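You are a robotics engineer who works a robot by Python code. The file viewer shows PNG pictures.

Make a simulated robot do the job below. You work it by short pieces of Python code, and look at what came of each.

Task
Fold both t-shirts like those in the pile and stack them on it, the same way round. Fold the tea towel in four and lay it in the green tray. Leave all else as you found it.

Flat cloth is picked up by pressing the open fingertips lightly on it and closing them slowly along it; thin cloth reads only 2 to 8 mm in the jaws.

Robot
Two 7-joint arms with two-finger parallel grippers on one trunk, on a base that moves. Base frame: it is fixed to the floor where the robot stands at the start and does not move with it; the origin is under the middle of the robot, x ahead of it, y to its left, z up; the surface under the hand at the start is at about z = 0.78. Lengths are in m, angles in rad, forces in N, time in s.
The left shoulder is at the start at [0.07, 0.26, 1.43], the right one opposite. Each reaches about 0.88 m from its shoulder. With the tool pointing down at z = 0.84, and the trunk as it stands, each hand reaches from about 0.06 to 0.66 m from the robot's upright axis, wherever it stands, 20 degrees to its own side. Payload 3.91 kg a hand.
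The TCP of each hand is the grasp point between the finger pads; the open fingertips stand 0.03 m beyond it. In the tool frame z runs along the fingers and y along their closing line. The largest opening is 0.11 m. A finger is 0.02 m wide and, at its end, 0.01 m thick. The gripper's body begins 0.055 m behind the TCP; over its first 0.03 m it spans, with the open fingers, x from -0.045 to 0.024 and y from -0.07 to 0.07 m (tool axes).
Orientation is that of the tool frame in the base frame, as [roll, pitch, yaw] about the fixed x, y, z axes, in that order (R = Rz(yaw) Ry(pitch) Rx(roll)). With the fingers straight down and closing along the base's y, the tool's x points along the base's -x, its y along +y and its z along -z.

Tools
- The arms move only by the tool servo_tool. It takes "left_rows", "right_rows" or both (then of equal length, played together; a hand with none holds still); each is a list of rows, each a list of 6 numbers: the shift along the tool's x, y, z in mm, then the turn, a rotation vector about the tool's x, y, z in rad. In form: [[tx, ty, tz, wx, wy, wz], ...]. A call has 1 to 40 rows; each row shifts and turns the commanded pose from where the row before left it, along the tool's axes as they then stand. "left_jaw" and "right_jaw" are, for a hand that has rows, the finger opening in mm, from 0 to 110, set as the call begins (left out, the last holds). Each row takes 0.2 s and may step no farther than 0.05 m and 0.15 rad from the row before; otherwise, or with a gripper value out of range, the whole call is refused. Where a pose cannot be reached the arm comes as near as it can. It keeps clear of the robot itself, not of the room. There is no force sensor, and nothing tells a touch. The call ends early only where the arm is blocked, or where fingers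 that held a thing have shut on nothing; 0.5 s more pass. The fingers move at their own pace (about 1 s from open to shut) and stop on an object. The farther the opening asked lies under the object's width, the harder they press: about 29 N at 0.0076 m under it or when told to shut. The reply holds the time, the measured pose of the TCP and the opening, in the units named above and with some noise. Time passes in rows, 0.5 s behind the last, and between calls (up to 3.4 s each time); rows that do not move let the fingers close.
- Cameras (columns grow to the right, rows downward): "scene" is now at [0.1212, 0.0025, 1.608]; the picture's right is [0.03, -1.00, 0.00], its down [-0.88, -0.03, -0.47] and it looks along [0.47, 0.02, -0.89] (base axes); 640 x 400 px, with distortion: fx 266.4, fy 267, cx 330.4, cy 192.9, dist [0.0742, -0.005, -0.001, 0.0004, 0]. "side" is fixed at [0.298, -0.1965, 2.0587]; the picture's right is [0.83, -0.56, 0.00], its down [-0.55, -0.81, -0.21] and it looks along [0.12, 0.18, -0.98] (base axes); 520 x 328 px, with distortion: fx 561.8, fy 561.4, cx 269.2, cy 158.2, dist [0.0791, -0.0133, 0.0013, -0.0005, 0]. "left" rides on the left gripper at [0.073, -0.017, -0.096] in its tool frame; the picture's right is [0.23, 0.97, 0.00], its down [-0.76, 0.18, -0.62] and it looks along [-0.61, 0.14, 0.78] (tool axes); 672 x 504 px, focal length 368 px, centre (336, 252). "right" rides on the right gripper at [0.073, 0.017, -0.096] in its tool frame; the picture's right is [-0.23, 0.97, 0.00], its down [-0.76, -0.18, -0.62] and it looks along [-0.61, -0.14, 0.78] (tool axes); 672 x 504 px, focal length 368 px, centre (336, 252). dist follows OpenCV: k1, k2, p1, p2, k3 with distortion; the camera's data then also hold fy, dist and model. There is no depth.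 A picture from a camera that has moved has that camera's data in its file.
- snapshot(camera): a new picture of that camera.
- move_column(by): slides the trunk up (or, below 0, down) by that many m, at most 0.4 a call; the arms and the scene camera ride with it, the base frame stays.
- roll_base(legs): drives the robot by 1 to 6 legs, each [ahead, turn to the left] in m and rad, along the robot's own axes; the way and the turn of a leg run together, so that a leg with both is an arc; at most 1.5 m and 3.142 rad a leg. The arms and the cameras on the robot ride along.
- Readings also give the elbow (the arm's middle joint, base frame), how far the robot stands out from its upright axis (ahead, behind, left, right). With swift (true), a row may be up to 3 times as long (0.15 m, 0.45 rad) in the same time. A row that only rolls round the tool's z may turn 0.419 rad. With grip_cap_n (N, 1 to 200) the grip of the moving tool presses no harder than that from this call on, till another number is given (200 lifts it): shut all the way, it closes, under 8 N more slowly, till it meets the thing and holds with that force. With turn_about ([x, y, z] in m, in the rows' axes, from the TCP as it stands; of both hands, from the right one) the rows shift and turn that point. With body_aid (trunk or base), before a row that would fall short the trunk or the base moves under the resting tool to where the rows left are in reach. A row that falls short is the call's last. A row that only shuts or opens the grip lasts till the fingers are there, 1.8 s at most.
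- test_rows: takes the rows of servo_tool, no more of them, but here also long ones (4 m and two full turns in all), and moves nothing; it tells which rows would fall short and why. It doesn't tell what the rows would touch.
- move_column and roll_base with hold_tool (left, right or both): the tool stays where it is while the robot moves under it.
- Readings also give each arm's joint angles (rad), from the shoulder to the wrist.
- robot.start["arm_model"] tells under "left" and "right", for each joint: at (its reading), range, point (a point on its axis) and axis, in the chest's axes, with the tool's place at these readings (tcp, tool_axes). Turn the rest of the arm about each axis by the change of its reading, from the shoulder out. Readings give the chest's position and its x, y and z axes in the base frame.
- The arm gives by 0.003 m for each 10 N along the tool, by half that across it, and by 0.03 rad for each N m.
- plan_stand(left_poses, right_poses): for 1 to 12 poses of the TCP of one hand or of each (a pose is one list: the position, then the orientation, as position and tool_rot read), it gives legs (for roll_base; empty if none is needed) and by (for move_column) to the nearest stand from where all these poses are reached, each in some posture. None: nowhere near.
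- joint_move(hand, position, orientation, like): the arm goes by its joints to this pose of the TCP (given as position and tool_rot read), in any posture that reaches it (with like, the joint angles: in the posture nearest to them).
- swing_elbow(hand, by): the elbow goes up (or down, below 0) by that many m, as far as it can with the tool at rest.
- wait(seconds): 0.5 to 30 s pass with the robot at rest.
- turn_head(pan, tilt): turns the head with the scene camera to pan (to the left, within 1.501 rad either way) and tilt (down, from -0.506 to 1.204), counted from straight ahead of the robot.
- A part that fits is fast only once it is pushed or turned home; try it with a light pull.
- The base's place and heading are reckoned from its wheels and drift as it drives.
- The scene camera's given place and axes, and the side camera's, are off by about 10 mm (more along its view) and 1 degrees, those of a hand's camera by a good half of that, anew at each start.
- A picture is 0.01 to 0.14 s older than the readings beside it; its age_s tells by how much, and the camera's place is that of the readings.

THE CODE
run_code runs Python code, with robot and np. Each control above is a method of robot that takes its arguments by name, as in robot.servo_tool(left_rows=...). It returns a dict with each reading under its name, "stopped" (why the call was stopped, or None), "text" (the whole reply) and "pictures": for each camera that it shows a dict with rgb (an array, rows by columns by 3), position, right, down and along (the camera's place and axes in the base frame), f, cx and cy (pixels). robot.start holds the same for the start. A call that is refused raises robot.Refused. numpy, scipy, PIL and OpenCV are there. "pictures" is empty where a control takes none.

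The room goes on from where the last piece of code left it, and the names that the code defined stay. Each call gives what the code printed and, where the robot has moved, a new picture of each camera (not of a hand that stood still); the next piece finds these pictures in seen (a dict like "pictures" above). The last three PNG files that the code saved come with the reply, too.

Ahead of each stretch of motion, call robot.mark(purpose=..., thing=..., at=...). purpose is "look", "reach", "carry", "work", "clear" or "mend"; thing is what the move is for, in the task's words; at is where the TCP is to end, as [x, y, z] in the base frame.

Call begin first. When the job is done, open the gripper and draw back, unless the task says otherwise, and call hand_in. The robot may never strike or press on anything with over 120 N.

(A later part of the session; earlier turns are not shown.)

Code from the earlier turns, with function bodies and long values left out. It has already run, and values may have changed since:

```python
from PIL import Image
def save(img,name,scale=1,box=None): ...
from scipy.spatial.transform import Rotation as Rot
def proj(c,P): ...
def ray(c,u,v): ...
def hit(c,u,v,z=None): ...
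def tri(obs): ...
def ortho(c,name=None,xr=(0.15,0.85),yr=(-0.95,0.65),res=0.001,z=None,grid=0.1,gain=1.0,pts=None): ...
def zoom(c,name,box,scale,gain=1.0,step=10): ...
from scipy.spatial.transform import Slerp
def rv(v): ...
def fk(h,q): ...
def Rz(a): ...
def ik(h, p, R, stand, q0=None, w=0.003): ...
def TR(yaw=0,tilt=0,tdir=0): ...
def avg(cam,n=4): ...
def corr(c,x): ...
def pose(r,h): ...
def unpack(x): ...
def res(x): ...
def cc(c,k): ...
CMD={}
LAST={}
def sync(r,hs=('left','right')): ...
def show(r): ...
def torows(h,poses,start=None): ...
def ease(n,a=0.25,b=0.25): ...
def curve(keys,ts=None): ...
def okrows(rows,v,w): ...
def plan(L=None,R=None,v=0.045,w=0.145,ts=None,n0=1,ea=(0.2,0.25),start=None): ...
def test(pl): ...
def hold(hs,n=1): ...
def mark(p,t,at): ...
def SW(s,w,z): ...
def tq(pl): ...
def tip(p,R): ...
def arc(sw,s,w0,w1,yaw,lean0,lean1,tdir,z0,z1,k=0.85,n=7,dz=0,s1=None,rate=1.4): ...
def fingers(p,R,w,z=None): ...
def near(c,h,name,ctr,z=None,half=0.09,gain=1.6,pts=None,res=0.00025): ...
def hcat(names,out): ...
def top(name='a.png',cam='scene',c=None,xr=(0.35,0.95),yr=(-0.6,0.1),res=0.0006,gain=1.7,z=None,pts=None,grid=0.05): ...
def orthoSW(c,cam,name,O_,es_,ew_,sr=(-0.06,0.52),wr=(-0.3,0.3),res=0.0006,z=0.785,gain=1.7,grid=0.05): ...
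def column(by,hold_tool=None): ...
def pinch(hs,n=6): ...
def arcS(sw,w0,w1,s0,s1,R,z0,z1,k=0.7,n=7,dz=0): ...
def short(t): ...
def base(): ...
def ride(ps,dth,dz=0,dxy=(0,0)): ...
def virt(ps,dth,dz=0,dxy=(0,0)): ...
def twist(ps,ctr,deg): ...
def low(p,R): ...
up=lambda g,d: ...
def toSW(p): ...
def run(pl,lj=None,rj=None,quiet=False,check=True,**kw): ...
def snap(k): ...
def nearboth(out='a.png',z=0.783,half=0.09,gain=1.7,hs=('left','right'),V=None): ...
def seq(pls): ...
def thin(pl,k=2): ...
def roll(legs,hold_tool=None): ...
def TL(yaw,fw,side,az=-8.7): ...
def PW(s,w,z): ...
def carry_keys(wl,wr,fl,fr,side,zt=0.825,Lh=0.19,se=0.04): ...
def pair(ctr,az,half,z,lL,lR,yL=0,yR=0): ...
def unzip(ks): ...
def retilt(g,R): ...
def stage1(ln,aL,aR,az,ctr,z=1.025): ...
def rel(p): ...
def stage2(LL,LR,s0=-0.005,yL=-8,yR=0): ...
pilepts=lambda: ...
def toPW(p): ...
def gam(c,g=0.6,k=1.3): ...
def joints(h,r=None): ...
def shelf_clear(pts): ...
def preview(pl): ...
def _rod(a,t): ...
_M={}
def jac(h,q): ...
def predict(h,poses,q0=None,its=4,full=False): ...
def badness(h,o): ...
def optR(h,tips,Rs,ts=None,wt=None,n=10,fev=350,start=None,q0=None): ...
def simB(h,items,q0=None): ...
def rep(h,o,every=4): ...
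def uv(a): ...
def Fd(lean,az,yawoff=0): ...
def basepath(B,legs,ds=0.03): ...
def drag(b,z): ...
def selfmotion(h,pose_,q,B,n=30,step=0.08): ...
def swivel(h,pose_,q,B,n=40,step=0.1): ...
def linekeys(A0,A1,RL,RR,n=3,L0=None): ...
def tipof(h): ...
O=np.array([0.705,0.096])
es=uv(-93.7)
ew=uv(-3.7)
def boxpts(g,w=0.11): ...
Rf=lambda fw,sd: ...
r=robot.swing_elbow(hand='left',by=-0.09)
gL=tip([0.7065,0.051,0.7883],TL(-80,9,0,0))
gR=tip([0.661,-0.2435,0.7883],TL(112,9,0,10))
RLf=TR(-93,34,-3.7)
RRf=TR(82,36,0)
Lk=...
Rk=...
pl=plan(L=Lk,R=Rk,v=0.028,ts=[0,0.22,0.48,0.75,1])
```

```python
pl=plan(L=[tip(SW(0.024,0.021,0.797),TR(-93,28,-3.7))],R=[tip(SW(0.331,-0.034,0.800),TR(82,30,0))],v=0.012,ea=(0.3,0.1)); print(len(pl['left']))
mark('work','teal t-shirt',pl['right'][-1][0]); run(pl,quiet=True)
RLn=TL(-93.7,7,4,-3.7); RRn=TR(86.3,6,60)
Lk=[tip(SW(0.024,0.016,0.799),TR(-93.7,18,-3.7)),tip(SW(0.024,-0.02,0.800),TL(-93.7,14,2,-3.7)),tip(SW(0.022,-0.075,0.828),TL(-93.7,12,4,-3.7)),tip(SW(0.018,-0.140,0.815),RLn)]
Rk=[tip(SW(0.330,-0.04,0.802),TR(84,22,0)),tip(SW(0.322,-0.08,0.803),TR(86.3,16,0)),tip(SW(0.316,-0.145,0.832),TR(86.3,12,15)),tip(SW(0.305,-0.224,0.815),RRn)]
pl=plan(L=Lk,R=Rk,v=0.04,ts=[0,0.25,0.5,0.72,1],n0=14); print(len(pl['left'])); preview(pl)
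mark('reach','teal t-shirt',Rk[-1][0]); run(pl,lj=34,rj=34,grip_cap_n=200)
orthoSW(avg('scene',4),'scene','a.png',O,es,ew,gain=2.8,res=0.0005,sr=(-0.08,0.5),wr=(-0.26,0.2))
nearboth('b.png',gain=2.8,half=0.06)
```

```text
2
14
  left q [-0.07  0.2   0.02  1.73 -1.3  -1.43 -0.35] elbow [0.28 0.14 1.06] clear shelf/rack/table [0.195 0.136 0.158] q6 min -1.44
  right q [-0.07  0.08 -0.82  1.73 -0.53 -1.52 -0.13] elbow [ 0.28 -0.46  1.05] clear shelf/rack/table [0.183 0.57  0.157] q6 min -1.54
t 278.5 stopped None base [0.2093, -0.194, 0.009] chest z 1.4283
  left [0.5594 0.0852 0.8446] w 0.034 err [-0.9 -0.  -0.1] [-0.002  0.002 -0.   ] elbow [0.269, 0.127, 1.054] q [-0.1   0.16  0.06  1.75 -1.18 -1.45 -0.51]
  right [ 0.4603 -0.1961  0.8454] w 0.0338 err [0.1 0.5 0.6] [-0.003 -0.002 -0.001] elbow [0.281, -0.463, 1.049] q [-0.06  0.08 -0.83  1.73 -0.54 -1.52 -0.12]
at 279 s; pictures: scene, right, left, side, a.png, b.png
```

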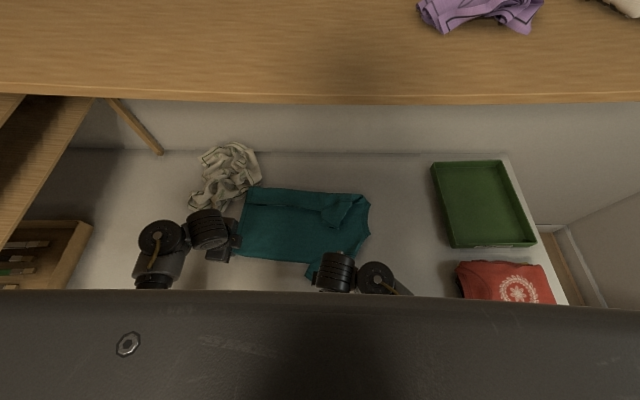

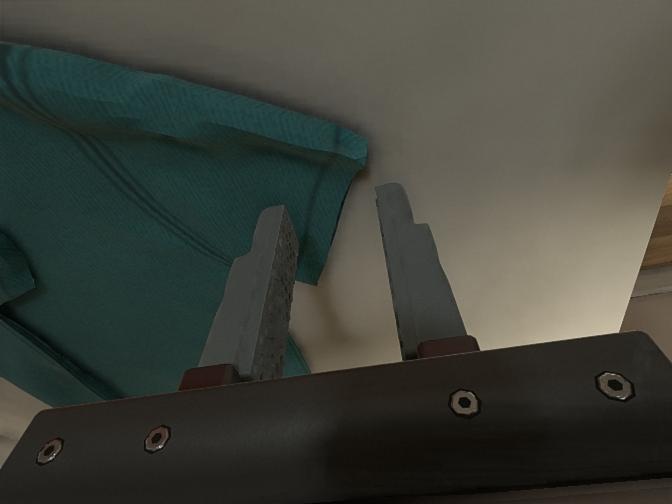

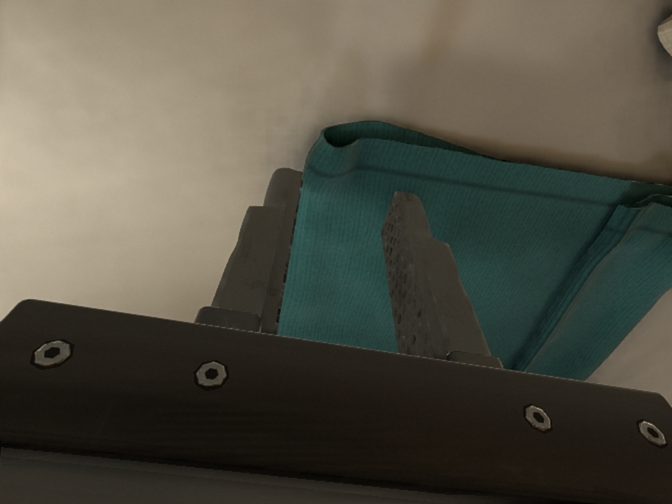

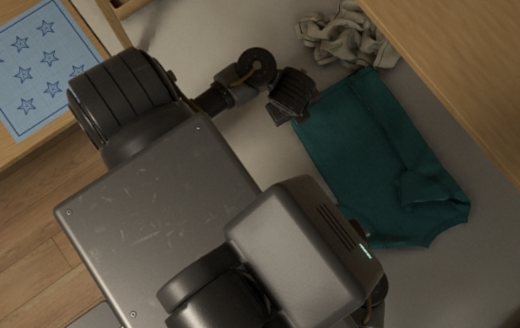

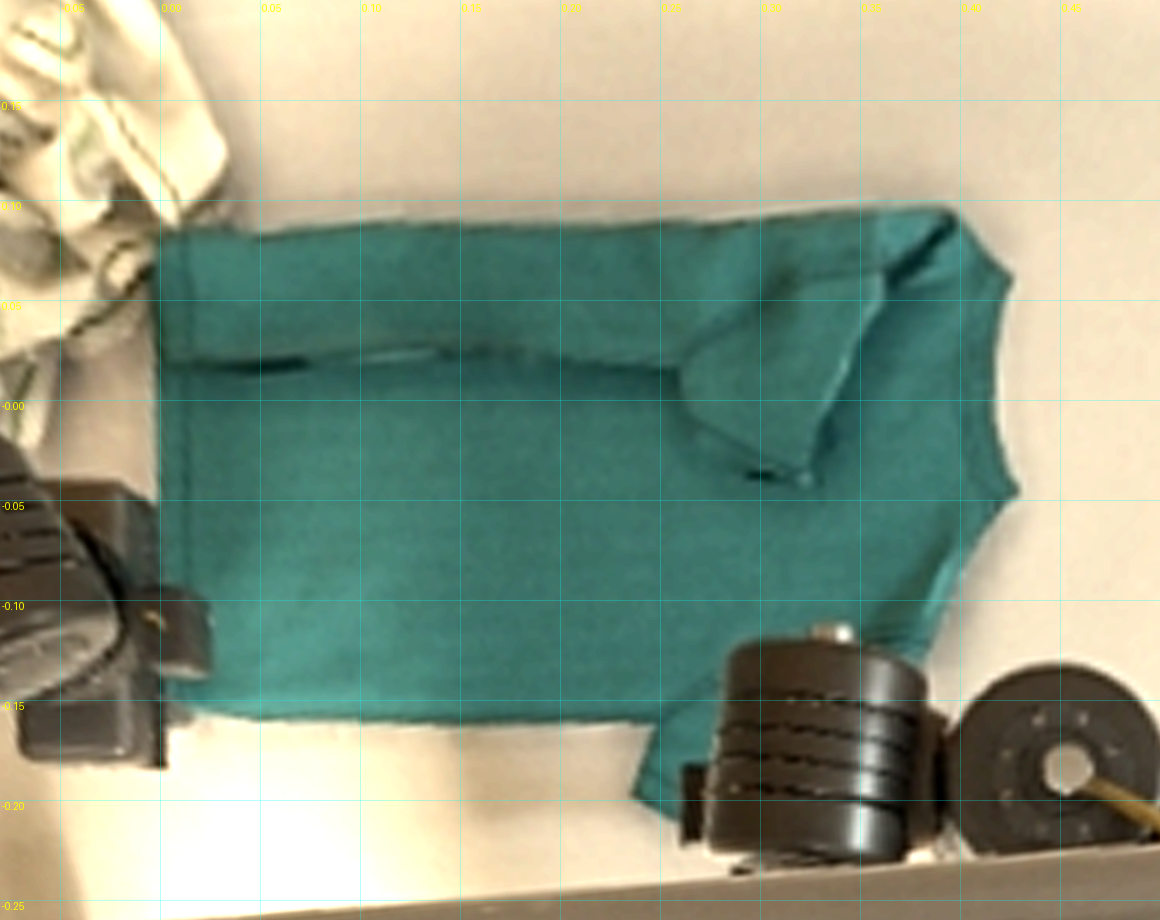

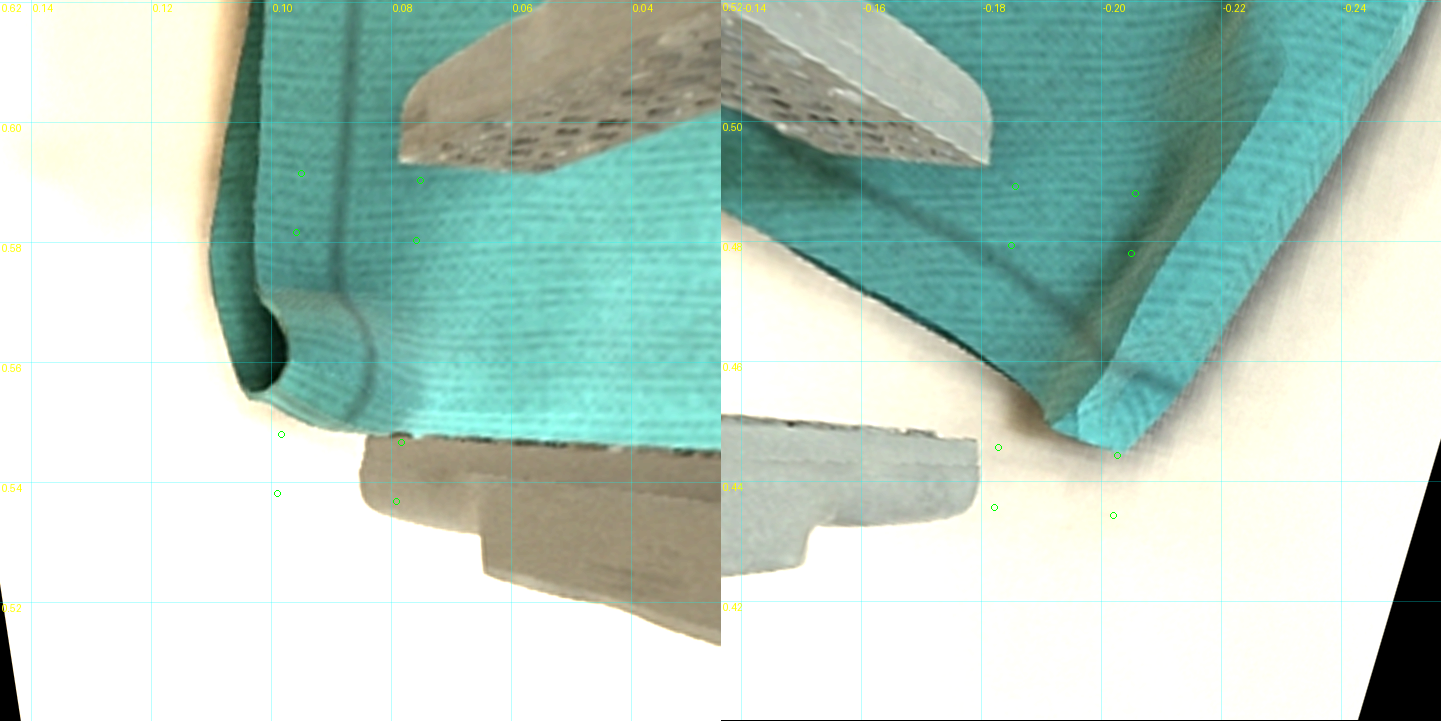

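```python
RLn=TL(-93.7,4,2,-3.7); RRn=TR(86.3,5,60)
gL=tip([0.5625,0.087,0.781],RLn); gR=tip([0.4605,-0.1975,0.781],RRn)
pl=plan(L=[gL],R=[gR],v=0.018); preview(pl)
mark('reach','teal t-shirt',gR[0]); run(pl,quiet=True)
d_=np.r_[ew*0.010,0]
pl=plan(L=[(gL[0]+d_,gL[1])],R=[(gR[0]+d_,gR[1])],n0=5)
run(pl,lj=0,rj=0,grip_cap_n=7.5,quiet=True); run(hold(['left','right'],2),lj=0,rj=0,grip_cap_n=25)
orthoSW(avg('scene',4),'scene','a.png',O,es,ew,gain=2.8,res=0.0005,sr=(-0.08,0.5),wr=(-0.26,0.2))
Image.fromarray(np.hstack([gam(snap('left'),0.7,1.8)['rgb'][40:340,150:550],gam(snap('right'),0.7,1.8)['rgb'][40:340,100:500]])).resize((1600,600),Image.BICUBIC).save('b.png')
print(toSW(tipof('left')),toSW(tipof('right')))
```

```text
left q [-0.06  0.25 -0.07  1.61 -1.05 -1.33 -0.5 ] elbow [0.28 0.16 1.06] clear shelf/rack/table [0.234 0.189 0.165] q6 min -1.38
  right q [-0.    0.11 -0.92  1.61 -0.5  -1.41 -0.07] elbow [ 0.3  -0.47  1.05] clear shelf/rack/table [0.275 0.571 0.165] q6 min -1.46
t 282.2 stopped None base [0.2093, -0.194, 0.009] chest z 1.4283
  left [0.5696 0.0848 0.8118] w 0.0027 err [-0.7 -0.6  0.9] [-0.004  0.002 -0.002] elbow [0.292, 0.152, 1.059] q [-0.04  0.24 -0.06  1.58 -1.06 -1.34 -0.52]
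  right [ 0.4688 -0.1995  0.8126] w 0.0026 err [-0.4  0.9  1.7] [ 0.    -0.005 -0.002] elbow [0.304, -0.47, 1.05] q [ 0.    0.1  -0.9   1.6  -0.5  -1.41 -0.09]
[ 0.0182 -0.1316] [ 0.3087 -0.2151]
at 282 s; pictures: scene, right, left, side, a.png, b.png
```

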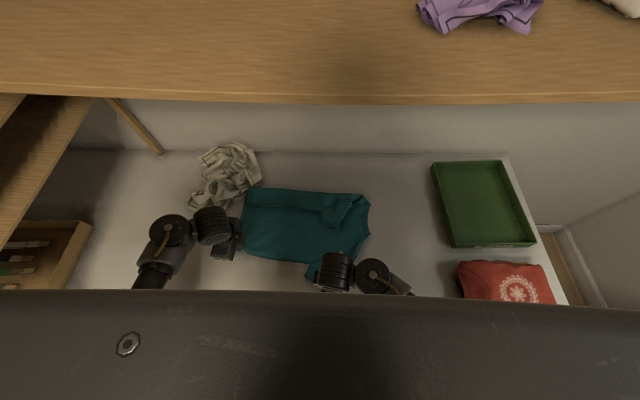

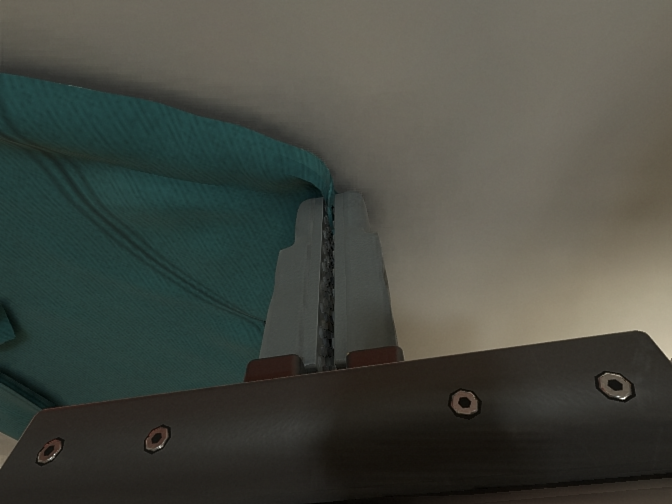

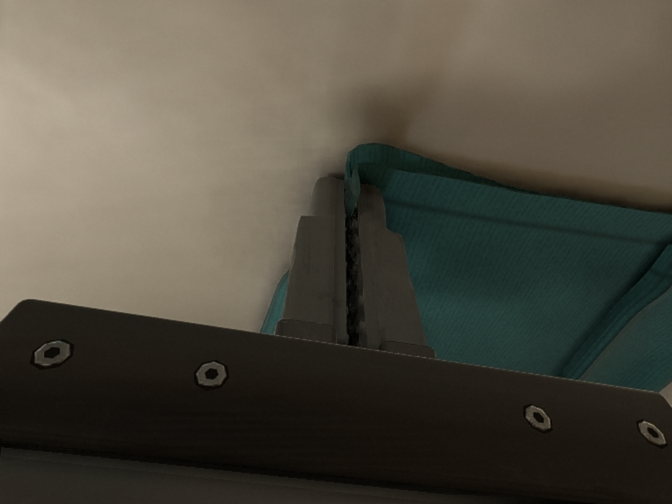

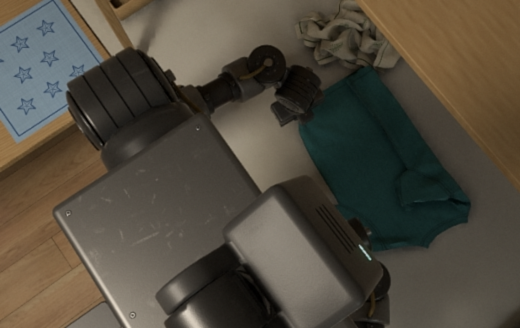

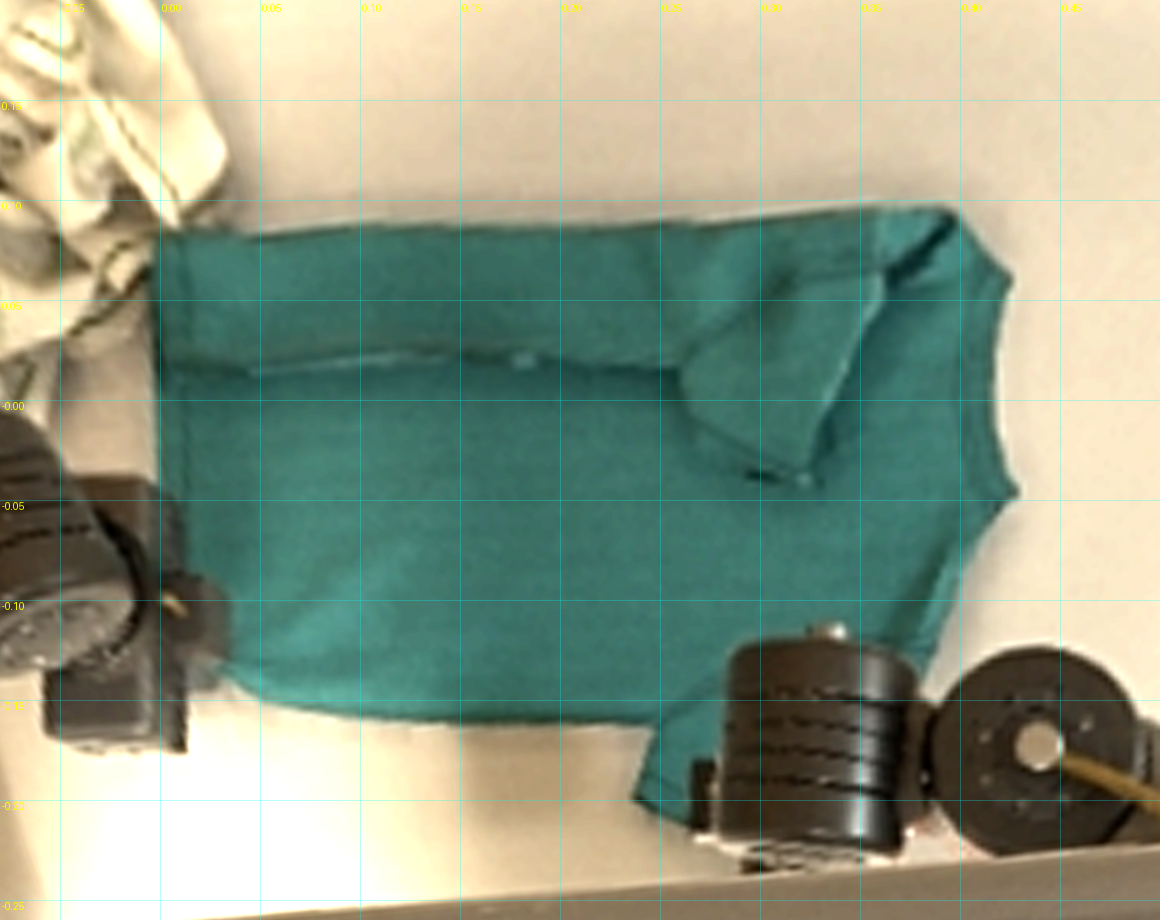

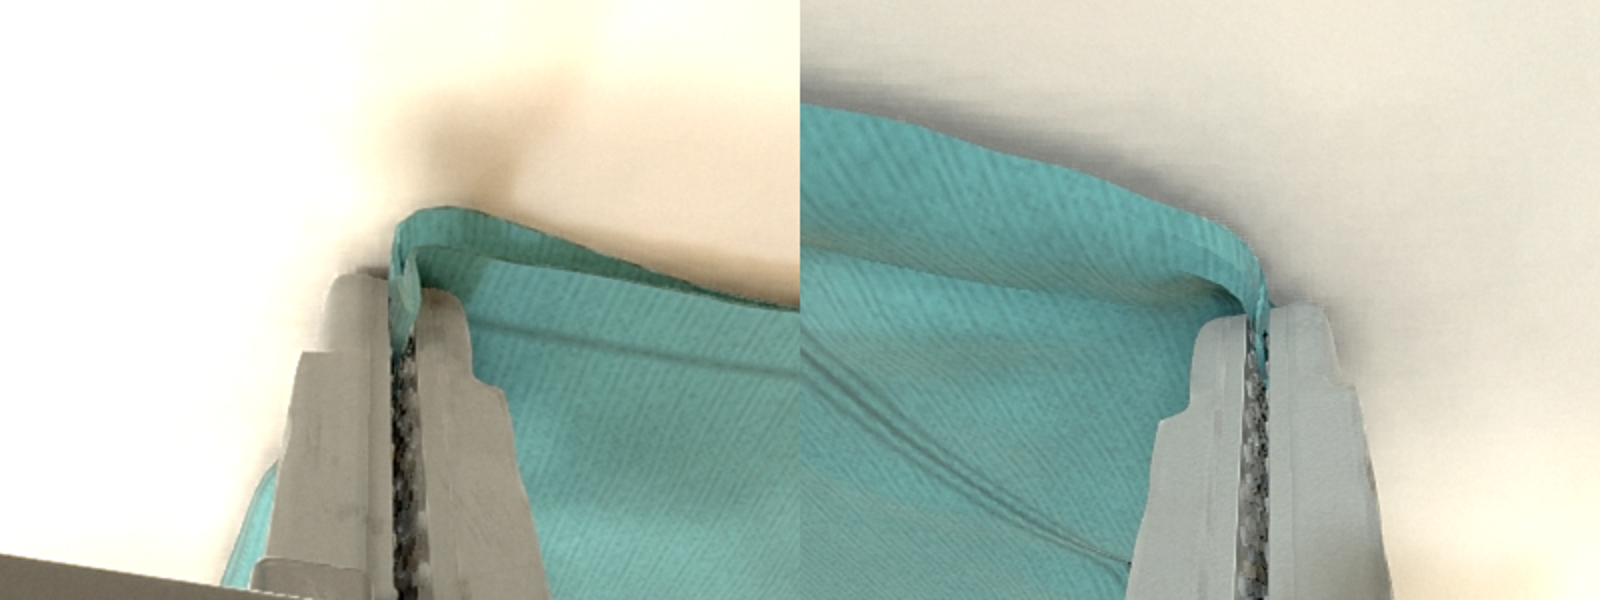

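```python
RL1=TL(-93.7,3,2,-3.7); RR1=TL(86.3,4,4,-3.7)
Lk=[];Rk=[]
for th in np.linspace(0,np.pi,7)[1:]:
    f=th/np.pi
    Lk.append(tip(SW(0.018,-0.0848-0.0468*np.cos(th),0.781+0.017*f+0.80*0.047*np.sin(th)),RL1))
    Rk.append(tip(SW(0.309-0.005*f,-0.085-0.130*np.cos(th),0.781+0.028*f+0.76*0.132*np.sin(th)),TL(86.3,5+10*np.sin(th),4,-3.7)))
pl=plan(L=Lk,R=Rk,v=0.032,ts=np.linspace(0,1,7)); print(len(pl['left'])); preview(pl)
mark('work','teal t-shirt',Rk[-1][0]); run(pl)
orthoSW(avg('scene',4),'scene','a.png',O,es,ew,gain=2.8,res=0.0005,sr=(-0.08,0.5),wr=(-0.2,0.2))
orthoSW(avg('side',4),'side','b.png',O,es,ew,gain=2.8,res=0.0005,sr=(-0.08,0.5),wr=(-0.2,0.2))
```

```text
17
  left q [ 0.22  0.2  -0.07  1.32 -1.09 -1.37 -0.53] elbow [0.39 0.14 1.07] clear shelf/rack/table [0.204 0.193 0.167] q6 min -1.64
  right q [ 0.45 -0.12 -0.51  0.98 -0.48 -1.29 -0.5 ] elbow [ 0.47 -0.39  1.1 ] clear shelf/rack/table [0.153 0.568 0.169] q6 min -1.65
t 286.1 stopped None base [0.2093, -0.194, 0.009] chest z 1.4284
  left [0.6637 0.0795 0.8283] w 0.0027 err [-0.6 -0.   0.4] [ 0.    -0.001 -0.002] elbow [0.379, 0.127, 1.068] q [ 0.19  0.16 -0.03  1.35 -1.   -1.41 -0.66]
  right [ 0.7277 -0.2116  0.8392] w 0.0026 err [0.2 0.6 0.4] [-0.004  0.002 -0.004] elbow [0.469, -0.393, 1.104] q [ 0.45 -0.12 -0.51  0.98 -0.48 -1.3  -0.5 ]
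at 286 s; pictures: scene, right, left, side, a.png, b.png
```

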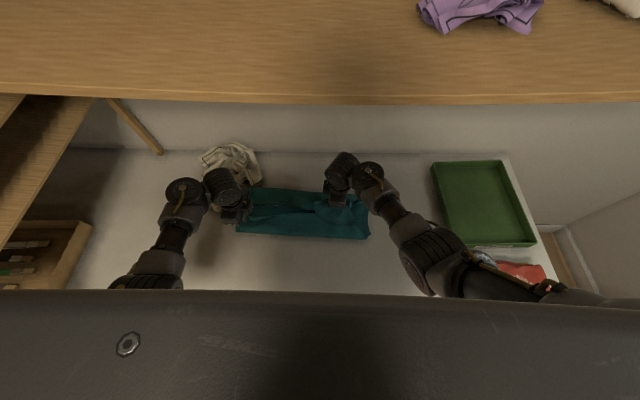

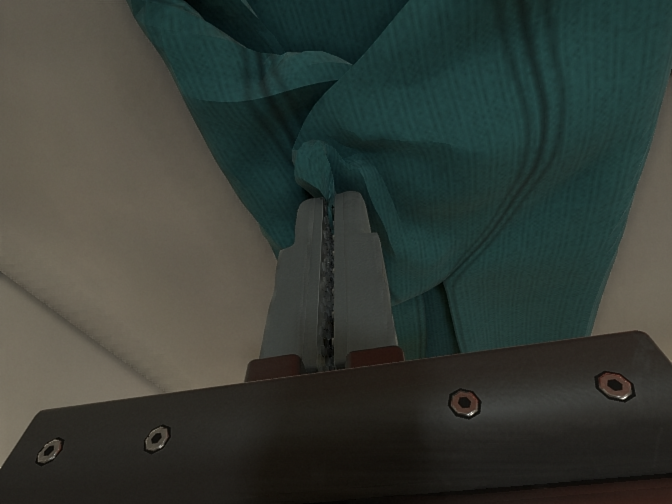

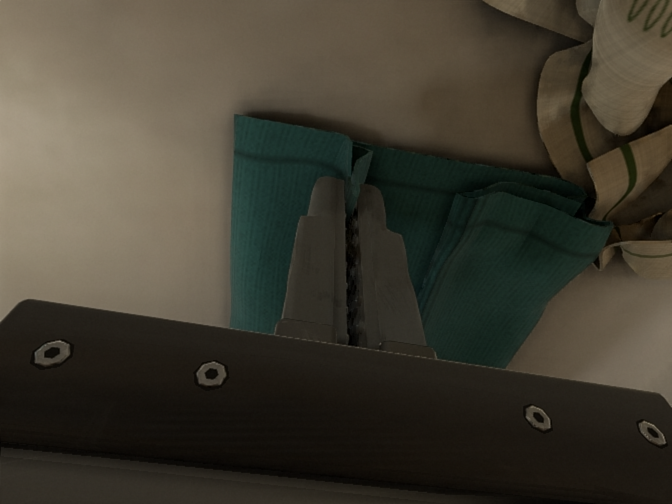

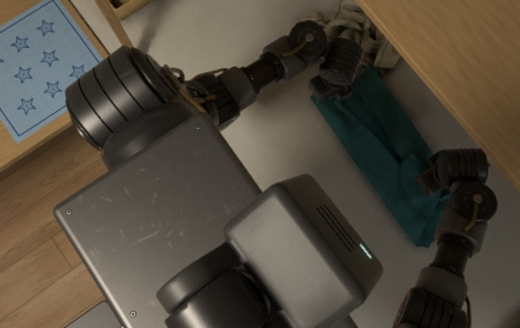

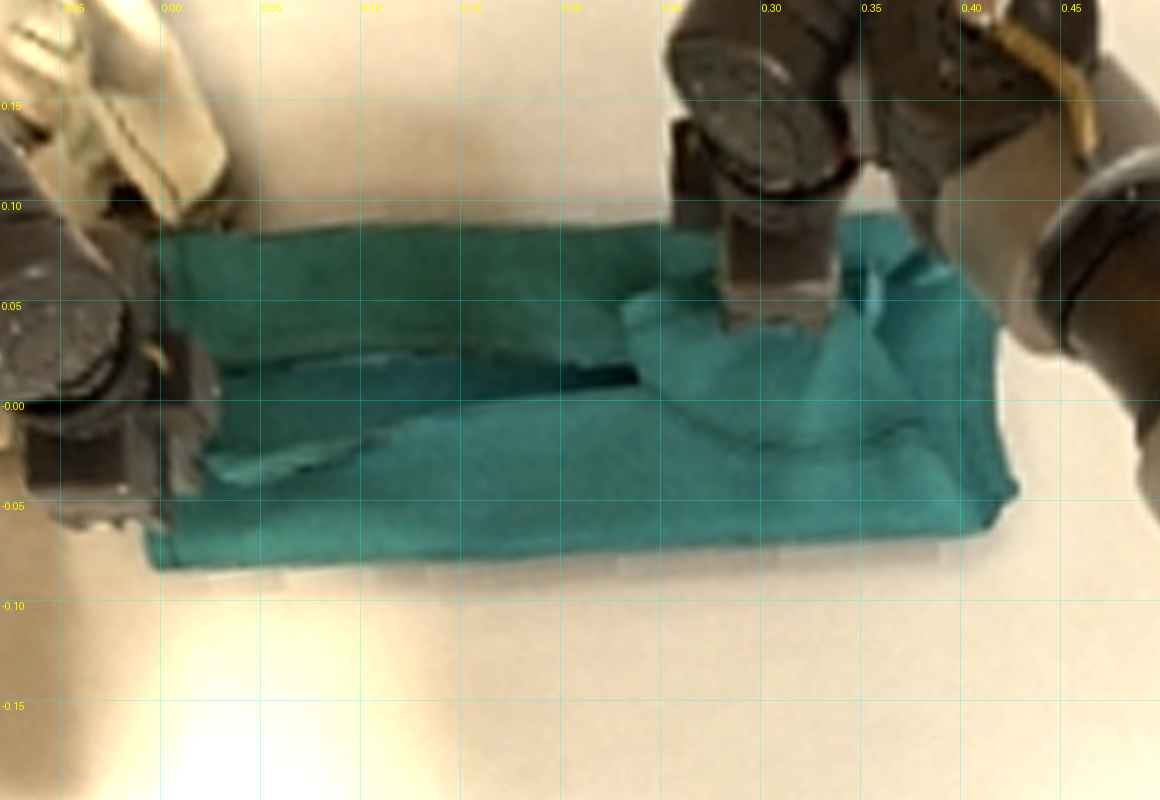

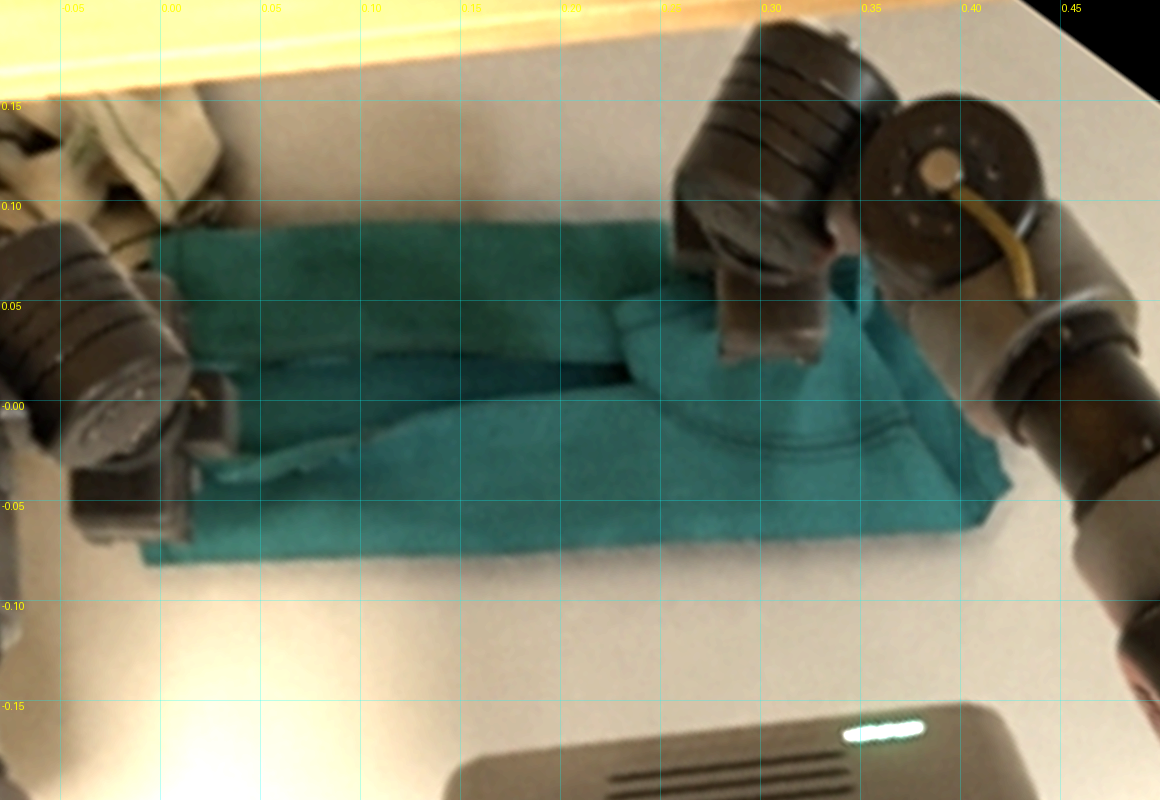

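```python
def handpts(g,h):
    sg=-1 if h=='left' else 1
    P=[np.array([x,y,z]) for x in(-0.045,-0.01,0.024) for y in np.linspace(-0.07,0.07,6) for z in(-0.055,-0.085)]
    P+=[np.array([0.045*np.cos(a_),0.045*np.sin(a_),z]) for a_ in np.linspace(0,6.28,9)[:-1] for z in(-0.11,-0.14)]
    P+=[np.array([0.055*np.cos(a_),0.055*np.sin(a_),z]) for a_ in np.linspace(0,6.28,9)[:-1] for z in(-0.17,-0.2,-0.23)]
    P+=[np.array([0.073+x,sg*0.017+y,-0.105+z]) for x in(-0.018,0.018) for y in(-0.018,0.018) for z in(-0.018,0.012)]
    return g[0]+np.array(P)@g[1].T
def gap(l,r): return np.min(np.linalg.norm(handpts(l,'left')[:,None]-handpts(r,'right')[None],axis=2))
def gaps(pl): return np.round([gap(x,y) for x,y in zip(pl['left'],pl['right'])],3)
Bn=(*base(),LAST['chest position'][2])
qR=np.array([0.6,0.0,-1.3,1.3,0,-0.8,0.6])
for th in(0.009,0.15,0.3):
  for dzc in(0,-0.1):
    for lean,az in((35,50),(45,50)):
        g=low([0.633,0.091,0.781],TR(45,lean,az)); q,e,pts=ik('right',*g,(Bn[0],Bn[1],th,Bn[3]+dzc),q0=qR)
        print(th,dzc,lean,az,np.round(q,2),round(e,3),np.round(pts[3],2),'cam z',round(handpts(g,'right')[-8:,2].min(),3))
```

```text
0.009 0 35 50 [ 0.53 -0.37 -1.51  0.66 -0.1  -0.52  0.93] 0.033 [ 0.45 -0.29  1.13] cam z 0.835
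0.009 0 45 50 [ 0.5  -0.37 -1.6   0.61  0.07 -0.38  0.93] 0.023 [ 0.44 -0.29  1.13] cam z 0.811
0.009 -0.1 35 50 [ 0.54 -0.37 -1.31  0.93 -0.19 -0.87  0.83] 0.0 [ 0.46 -0.29  1.04] cam z 0.835
0.009 -0.1 45 50 [ 0.46 -0.3  -1.36  1.02  0.05 -0.74  0.66] 0.0 [ 0.44 -0.31  1.02] cam z 0.811
0.15 0 35 50 [ 0.56 -0.37 -1.46  0.56 -0.08 -0.54  0.99] 0.004 [ 0.47 -0.25  1.14] cam z 0.835
0.15 0 45 50 [ 0.43 -0.35 -1.34  0.58  0.16 -0.39  0.71] 0.0 [ 0.44 -0.26  1.12] cam z 0.811
0.15 -0.1 35 50 [ 0.47 -0.25 -1.18  1.11 -0.07 -0.97  0.7 ] 0.0 [ 0.47 -0.29  1.01] cam z 0.835
0.15 -0.1 45 50 [ 0.46 -0.18 -1.33  1.17  0.12 -0.82  0.69] 0.0 [ 0.47 -0.32  1.  ] cam z 0.811
0.3 0 35 50 [ 0.45 -0.22 -1.21  0.8   0.04 -0.68  0.76] 0.0 [ 0.48 -0.27  1.11] cam z 0.835
0.3 0 45 50 [ 0.41 -0.17 -1.31  0.82  0.23 -0.52  0.75] 0.0 [ 0.47 -0.29  1.09] cam z 0.811
0.3 -0.1 35 50 [ 0.44 -0.11 -1.13  1.27 -0.02 -1.05  0.73] 0.0 [ 0.5 -0.3  1. ] cam z 0.835
0.3 -0.1 45 50 [ 0.45 -0.04 -1.31  1.31  0.21 -0.89  0.72] 0.0 [ 0.5  -0.33  0.99] cam z 0.811
at 286 s; pictures: none, as the robot has not moved
```

```python
Bf=(Bn[0],Bn[1],0.21,Bn[3]-0.09)
def halfkeys(yl0,yl1,l0,l1,yr0,yr1,r0,r1,wL=0.045,wR=-0.066,sL=0.016,sR=0.012,sE=0.392,n=6,k=0.72):
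    Lk=[];Rk=[]
    gl=Slerp([0,1],Rot.from_matrix(np.array([TR(yl0,*l0),TR(yl1,*l1)]))); gr=Slerp([0,1],Rot.from_matrix(np.array([TR(yr0,*r0),TR(yr1,*r1)])))
    for th in np.linspace(0,np.pi,n+1):
        f=th/np.pi; u=(1-np.cos(th))/2
        z=0.783+0.032*f+k*0.19*np.sin(th)
        Lk.append(tip(SW(sL+(sE-sL)*u,wL+0.010*u,z),gl(f).as_matrix())); Rk.append(tip(SW(sR+(sE-sR)*u,wR+0.012*u,z),gr(f).as_matrix()))
    return Lk,Rk
for args in ((-4,0,(24,-35),(32,-40),42,-10,(36,48),(22,50)),(176,176,(24,-25),(32,-30),42,-10,(36,48),(22,50)),(176,176,(24,-25),(32,-30),42,-30,(36,48),(25,60))):
    Lk,Rk=halfkeys(*args); print(args,[round(gap(x,y),3) for x,y in zip(Lk,Rk)])
    for h,K,q0 in(('left',Lk,[0.3,0.3,-0.6,1.4,-0.3,-1.0,0.6 if args[0]<90 else -2.4]),('right',Rk,qR)):
        q,e,pts=ik(h,*K[0],Bf,q0=q0)
        rep(h,simB(h,[(p,Bf) for p in curve(K)(np.linspace(0,1,19))],q),6)
```

```text
(-4, 0, (24, -35), (32, -40), 42, -10, (36, 48), (22, 50)) [np.float64(0.011), np.float64(0.012), np.float64(0.01), np.float64(0.004), np.float64(0.005), np.float64(0.011), np.float64(0.005)]
   l 0 [ 0.45  0.15 -0.21  1.21 -1.05 -1.01  0.95] elb [0.4  0.17 1.01] wr [0.68 0.13 0.98] clr [0.25 0.17 0.15] e 0.0
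   l 6 [ 0.81  0.28 -0.83  1.57 -1.41 -0.78  2.05] elb [0.48 0.22 1.1 ] wr [0.67 0.04 1.11] clr [0.09 0.13 0.26] e 0.0
   l 12 [ 0.86 -0.02 -1.02  1.46 -1.32 -0.92  2.24] elb [0.52 0.11 1.1 ] wr [ 0.65 -0.12  1.12] clr [0.09 0.25 0.26] e 0.002
   l 18 [ 0.77 -0.21 -1.36  1.04 -0.6  -0.78  1.84] elb [0.5  0.03 1.08] wr [ 0.65 -0.22  1.  ] clr [0.18 0.28 0.17] e 0.0
   r 0 [ 0.44 -0.17 -1.2   1.17  0.02 -0.97  0.74] elb [ 0.48 -0.31  1.01] wr [ 0.55 -0.01  0.96] clr [0.19 0.37 0.13] e 0.0
   r 6 [ 0.28 -0.07 -0.88  1.83 -0.04 -1.55  0.75] elb [ 0.44 -0.36  0.98] wr [ 0.56 -0.09  1.1 ] clr [0.16 0.45 0.14] e 0.0
   r 12 [-0.03 -0.04 -0.45  2.23  0.09 -1.76  0.41] elb [ 0.34 -0.4   0.96] wr [ 0.56 -0.25  1.12] clr [0.14 0.61 0.12] e 0.0
   r 18 [-0.19 -0.29  0.06  2.07  0.46 -1.58 -0.22] elb [ 0.27 -0.34  0.98] wr [ 0.57 -0.35  1.02] clr [0.23 0.68 0.14] e 0.0
(176, 176, (24, -25), (32, -30), 42, -10, (36, 48), (22, 50)) [np.float64(0.013), np.float64(0.013), np.float64(0.007), np.float64(0.01), np.float64(0.01), np.float64(0.01), np.float64(0.011)]
   l 0 [ 0.42  0.17 -0.29  1.28 -0.94 -1.04 -2.21] elb [0.39 0.17 1.01] wr [0.67 0.11 0.98] clr [0.25 0.18 0.15] e 0.0
   l 6 [ 0.8   0.27 -0.85  1.6  -1.42 -0.88 -1.07] elb [0.48 0.21 1.1 ] wr [0.66 0.03 1.11] clr [0.09 0.14 0.26] e 0.0
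   l 12 [ 0.9  -0.03 -1.11  1.47 -1.32 -0.98 -0.86] elb [0.53 0.1  1.12] wr [ 0.64 -0.14  1.12] clr [0.08 0.25 0.28] e 0.0
   l 18 [ 0.83 -0.24 -1.5   1.04 -0.58 -0.83 -1.25] elb [0.51 0.02 1.1 ] wr [ 0.63 -0.24  1.  ] clr [0.16 0.28 0.17] e 0.0
   r 0 [ 0.44 -0.17 -1.2   1.17  0.02 -0.97  0.74] elb [ 0.48 -0.31  1.01] wr [ 0.55 -0.01  0.96] clr [0.19 0.37 0.13] e 0.0
   r 6 [ 0.28 -0.07 -0.88  1.83 -0.04 -1.55  0.75] elb [ 0.44 -0.36  0.98] wr [ 0.56 -0.09  1.1 ] clr [0.16 0.45 0.14] e 0.0
   r 12 [-0.03 -0.04 -0.45  2.23  0.09 -1.76  0.41] elb [ 0.34 -0.4   0.96] wr [ 0.56 -0.25  1.12] clr [0.14 0.61 0.12] e 0.0
   r 18 [-0.19 -0.29  0.06  2.07  0.46 -1.58 -0.22] elb [ 0.27 -0.34  0.98] wr [ 0.57 -0.35  1.02] clr [0.23 0.68 0.14] e 0.0
(176, 176, (24, -25), (32, -30), 42, -30, (36, 48), (25, 60)) [np.float64(0.013), np.float64(0.011), np.float64(0.011), np.float64(0.009), np.float64(0.007), np.float64(0.007), np.float64(0.009)]
   l 0 [ 0.42  0.17 -0.29  1.28 -0.94 -1.04 -2.21] elb [0.39 0.17 1.01] wr [0.67 0.11 0.98] clr [0.25 0.18 0.15] e 0.0
   l 6 [ 0.8   0.27 -0.85  1.6  -1.42 -0.88 -1.07] elb [0.48 0.21 1.1 ] wr [0.66 0.03 1.11] clr [0.09 0.14 0.26] e 0.0
   l 12 [ 0.9  -0.03 -1.11  1.47 -1.32 -0.98 -0.86] elb [0.53 0.1  1.12] wr [ 0.64 -0.14  1.12] clr [0.08 0.25 0.28] e 0.0
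   l 18 [ 0.83 -0.24 -1.5   1.04 -0.58 -0.83 -1.25] elb [0.51 0.02 1.1 ] wr [ 0.63 -0.24  1.  ] clr [0.16 0.28 0.17] e 0.0
   r 0 [ 0.44 -0.17 -1.2   1.17  0.02 -0.97  0.74] elb [ 0.48 -0.31  1.01] wr [ 0.55 -0.01  0.96] clr [0.19 0.37 0.13] e 0.0
   r 6 [ 0.25 -0.09 -0.85  1.84 -0.   -1.54  0.8 ] elb [ 0.43 -0.35  0.98] wr [ 0.56 -0.1   1.1 ] clr [0.16 0.46 0.14] e 0.0
   r 12 [-0.06 -0.11 -0.38  2.24  0.18 -1.76  0.46] elb [ 0.33 -0.38  0.96] wr [ 0.56 -0.26  1.12] clr [0.14 0.62 0.12] e 0.0
   r 18 [-0.13 -0.36  0.16  2.05  0.67 -1.66 -0.17] elb [ 0.29 -0.31  0.98] wr [ 0.58 -0.37  1.01] clr [0.23 0.65 0.14] e 0.001
at 286 s; pictures: none, as the robot has not moved
```

```python
def st(h,g,B,q0):
    q,e,pts=ik(h,*g,B,q0=q0); rg=_M[h][7]
    return '%s e%.3f m%.2f elb%s wr%s'%(np.round(q,2),e,np.minimum(q-rg[:,0],rg[:,1]-q).min(),np.round(pts[3],2),np.round(pts[5],2))
Bf=(Bn[0],Bn[1],0.25,Bn[3]-0.09)
print('start')
for yl,fw in((176,0),(176,8),(-4,0),(-4,8)):
    gl=low(SW(0.016,0.042,0.782),TL(yl,fw,-5,-3.7))
    print(yl,fw,st('left',gl,Bf,[0.4,0.2,-0.3,1.2,-0.6,-1.2,0.6 if yl<90 else -2.4]))
    print('   gaps',[(ln,az,round(gap(gl,low(SW(0.012,-0.068,0.782),TR(az,ln,az))),3)) for ln in(35,44) for az in(15,30,45)])
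for ln in(35,44):
    for az in(15,30,45): print(ln,az,st('right',low(SW(0.012,-0.068,0.782),TR(az,ln,az)),Bf,qR))
print('end')
for th in(-0.1,-0.3):
    Be=(Bn[0],Bn[1],th,Bn[3]-0.09)
    for yl,fw,sd in((176,5,-10),(176,12,-15),(-4,5,-10)):
        gl=tip(SW(0.392,0.052,0.815),TL(yl,fw,sd,-3.7))
        print(th,yl,fw,sd,st('left',gl,Be,[0.6,0.0,-0.9,1.2,-0.6,-1.0,1.2 if yl<90 else -1.8]))
        print('   gaps',[(ln,az,yw,round(gap(gl,tip(SW(0.392,-0.056,0.815),TR(yw,ln,az))),3)) for ln,az in((35,10),(35,35),(42,25)) for yw in(-20,5)])
    for ln,az in((35,10),(35,35),(42,25)): print('   R',ln,az,st('right',tip(SW(0.392,-0.056,0.815),TR(-10,ln,az)),Be,[0,0,-0.5,2,0,-1,0]))
```

```text
start
176 0 [ 0.62 -0.08 -0.05  0.87 -0.8  -1.5  -2.58] e0.000 m0.32 elb[0.46 0.11 1.05] wr[0.75 0.1  1.  ]
   gaps [(35, 15, np.float64(0.047)), (35, 30, np.float64(0.031)), (35, 45, np.float64(0.022)), (44, 15, np.float64(0.062)), (44, 30, np.float64(0.043)), (44, 45, np.float64(0.027))]
176 8 [ 0.56 -0.04 -0.11  1.   -0.83 -1.38 -2.51] e0.000 m0.36 elb[0.44 0.11 1.03] wr[0.73 0.1  1.  ]
   gaps [(35, 15, np.float64(0.042)), (35, 30, np.float64(0.027)), (35, 45, np.float64(0.019)), (44, 15, np.float64(0.058)), (44, 30, np.float64(0.04)), (44, 45, np.float64(0.025))]
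-4 0 [ 0.61 -0.09 -0.04  0.9  -0.72 -1.52  0.48] e0.000 m0.31 elb[0.45 0.1  1.05] wr[0.75 0.1  1.  ]
   gaps [(35, 15, np.float64(0.029)), (35, 30, np.float64(0.023)), (35, 45, np.float64(0.016)), (44, 15, np.float64(0.04)), (44, 30, np.float64(0.034)), (44, 45, np.float64(0.03))]
-4 8 [ 0.54 -0.06 -0.08  1.03 -0.76 -1.41  0.54] e0.000 m0.35 elb[0.43 0.11 1.03] wr[0.73 0.1  1.  ]
   gaps [(35, 15, np.float64(0.017)), (35, 30, np.float64(0.016)), (35, 45, np.float64(0.02)), (44, 15, np.float64(0.028)), (44, 30, np.float64(0.022)), (44, 45, np.float64(0.02))]
35 15 [ 0.51 -0.34 -1.4   0.93  0.45 -1.21  0.97] e0.000 m0.06 elb[ 0.47 -0.23  1.04] wr[0.52 0.06 0.97]
35 30 [ 0.49 -0.24 -1.32  1.09  0.28 -1.13  0.82] e0.000 m0.16 elb[ 0.48 -0.27  1.02] wr[0.53 0.03 0.97]
35 45 [ 0.47 -0.17 -1.21  1.17  0.03 -1.03  0.72] e0.000 m0.23 elb[ 0.49 -0.3   1.02] wr[0.55 0.   0.97]
44 15 [ 0.51 -0.35 -1.58  0.87  0.65 -1.14  0.97] e0.000 m0.05 elb[ 0.46 -0.23  1.04] wr[0.5  0.05 0.95]
44 30 [ 0.49 -0.22 -1.49  1.08  0.52 -1.02  0.79] e0.000 m0.18 elb[ 0.48 -0.28  1.02] wr[0.51 0.02 0.95]
44 45 [ 0.47 -0.11 -1.37  1.21  0.25 -0.9   0.7 ] e0.000 m0.29 elb[ 0.49 -0.31  1.01] wr[ 0.53 -0.01  0.95]
end
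-0.1 176 5 -10 [ 0.52 -0.25 -0.35  1.09 -0.86 -1.46 -1.81] e0.000 m0.15 elb[ 0.5  -0.07  1.04] wr[ 0.71 -0.26  1.03]
   gaps [(35, 10, -20, np.float64(0.051)), (35, 10, 5, np.float64(0.058)), (35, 35, -20, np.float64(0.041)), (35, 35, 5, np.float64(0.048)), (42, 25, -20, np.float64(0.059)), (42, 25, 5, np.float64(0.062))]
-0.1 176 12 -15 [ 0.47 -0.14 -0.49  1.23 -0.88 -1.3  -1.67] e0.000 m0.26 elb[ 0.49 -0.03  1.02] wr[ 0.69 -0.24  1.02]
   gaps [(35, 10, -20, np.float64(0.035)), (35, 10, 5, np.float64(0.05)), (35, 35, -20, np.float64(0.029)), (35, 35, 5, np.float64(0.041)), (42, 25, -20, np.float64(0.044)), (42, 25, 5, np.float64(0.055))]
-0.1 -4 5 -10 [ 0.49 -0.26 -0.34  1.12 -0.75 -1.49  1.2 ] e0.000 m0.14 elb[ 0.49 -0.07  1.03] wr[ 0.71 -0.26  1.03]
   gaps [(35, 10, -20, np.float64(0.015)), (35, 10, 5, np.float64(0.029)), (35, 35, -20, np.float64(0.01)), (35, 35, 5, np.float64(0.02)), (42, 25, -20, np.float64(0.014)), (42, 25, 5, np.float64(0.034))]
   R 35 10 [-0.17 -0.1  -0.62  1.9   0.78 -1.08 -0.2 ] e0.000 m0.30 elb[ 0.22 -0.4   0.97] wr[ 0.5  -0.31  1.  ]
   R 35 35 [-0.23 -0.37  0.05  1.93 -0.4  -1.25  0.27] e0.000 m0.03 elb[ 0.22 -0.32  0.99] wr[ 0.52 -0.36  1.  ]
   R 42 25 [-0.27 -0.09 -0.29  1.94 -0.11 -1.    0.39] e0.000 m0.31 elb[ 0.18 -0.41  0.97] wr[ 0.49 -0.35  0.98]
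-0.3 176 5 -10 [ 0.34 -0.21 -0.1   1.39 -0.72 -1.62 -2.04] e0.000 m0.20 elb[ 0.48 -0.09  1.  ] wr[ 0.71 -0.26  1.03]
   gaps [(35, 10, -20, np.float64(0.051)), (35, 10, 5, np.float64(0.058)), (35, 35, -20, np.float64(0.041)), (35, 35, 5, np.float64(0.048)), (42, 25, -20, np.float64(0.059)), (42, 25, 5, np.float64(0.062))]
-0.3 176 12 -15 [ 0.3  -0.11 -0.19  1.48 -0.87 -1.45 -1.8 ] e0.000 m0.29 elb[ 0.47 -0.05  0.99] wr[ 0.69 -0.24  1.02]
   gaps [(35, 10, -20, np.float64(0.035)), (35, 10, 5, np.float64(0.05)), (35, 35, -20, np.float64(0.029)), (35, 35, 5, np.float64(0.041)), (42, 25, -20, np.float64(0.044)), (42, 25, 5, np.float64(0.055))]
-0.3 -4 5 -10 [ 0.33 -0.21 -0.11  1.4  -0.64 -1.62  1.04] e0.000 m0.20 elb[ 0.47 -0.09  1.  ] wr[ 0.71 -0.26  1.03]
   gaps [(35, 10, -20, np.float64(0.015)), (35, 10, 5, np.float64(0.029)), (35, 35, -20, np.float64(0.01)), (35, 35, 5, np.float64(0.02)), (42, 25, -20, np.float64(0.014)), (42, 25, 5, np.float64(0.034))]
   R 35 10 [-0.05 -0.09 -0.8   1.77  0.65 -1.12 -0.04] e0.000 m0.31 elb[ 0.22 -0.41  0.96] wr[ 0.5  -0.31  1.  ]
   R 35 35 [-0.17 -0.37 -0.16  1.79 -0.24 -1.26  0.13] e0.000 m0.03 elb[ 0.21 -0.32  0.99] wr[ 0.52 -0.36  1.  ]
   R 42 25 [-0.2  -0.19 -0.36  1.81 -0.15 -1.02  0.27] e0.000 m0.21 elb[ 0.18 -0.37  0.97] wr[ 0.49 -0.35  0.98]
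at 286 s; pictures: none, as the robot has not moved
```

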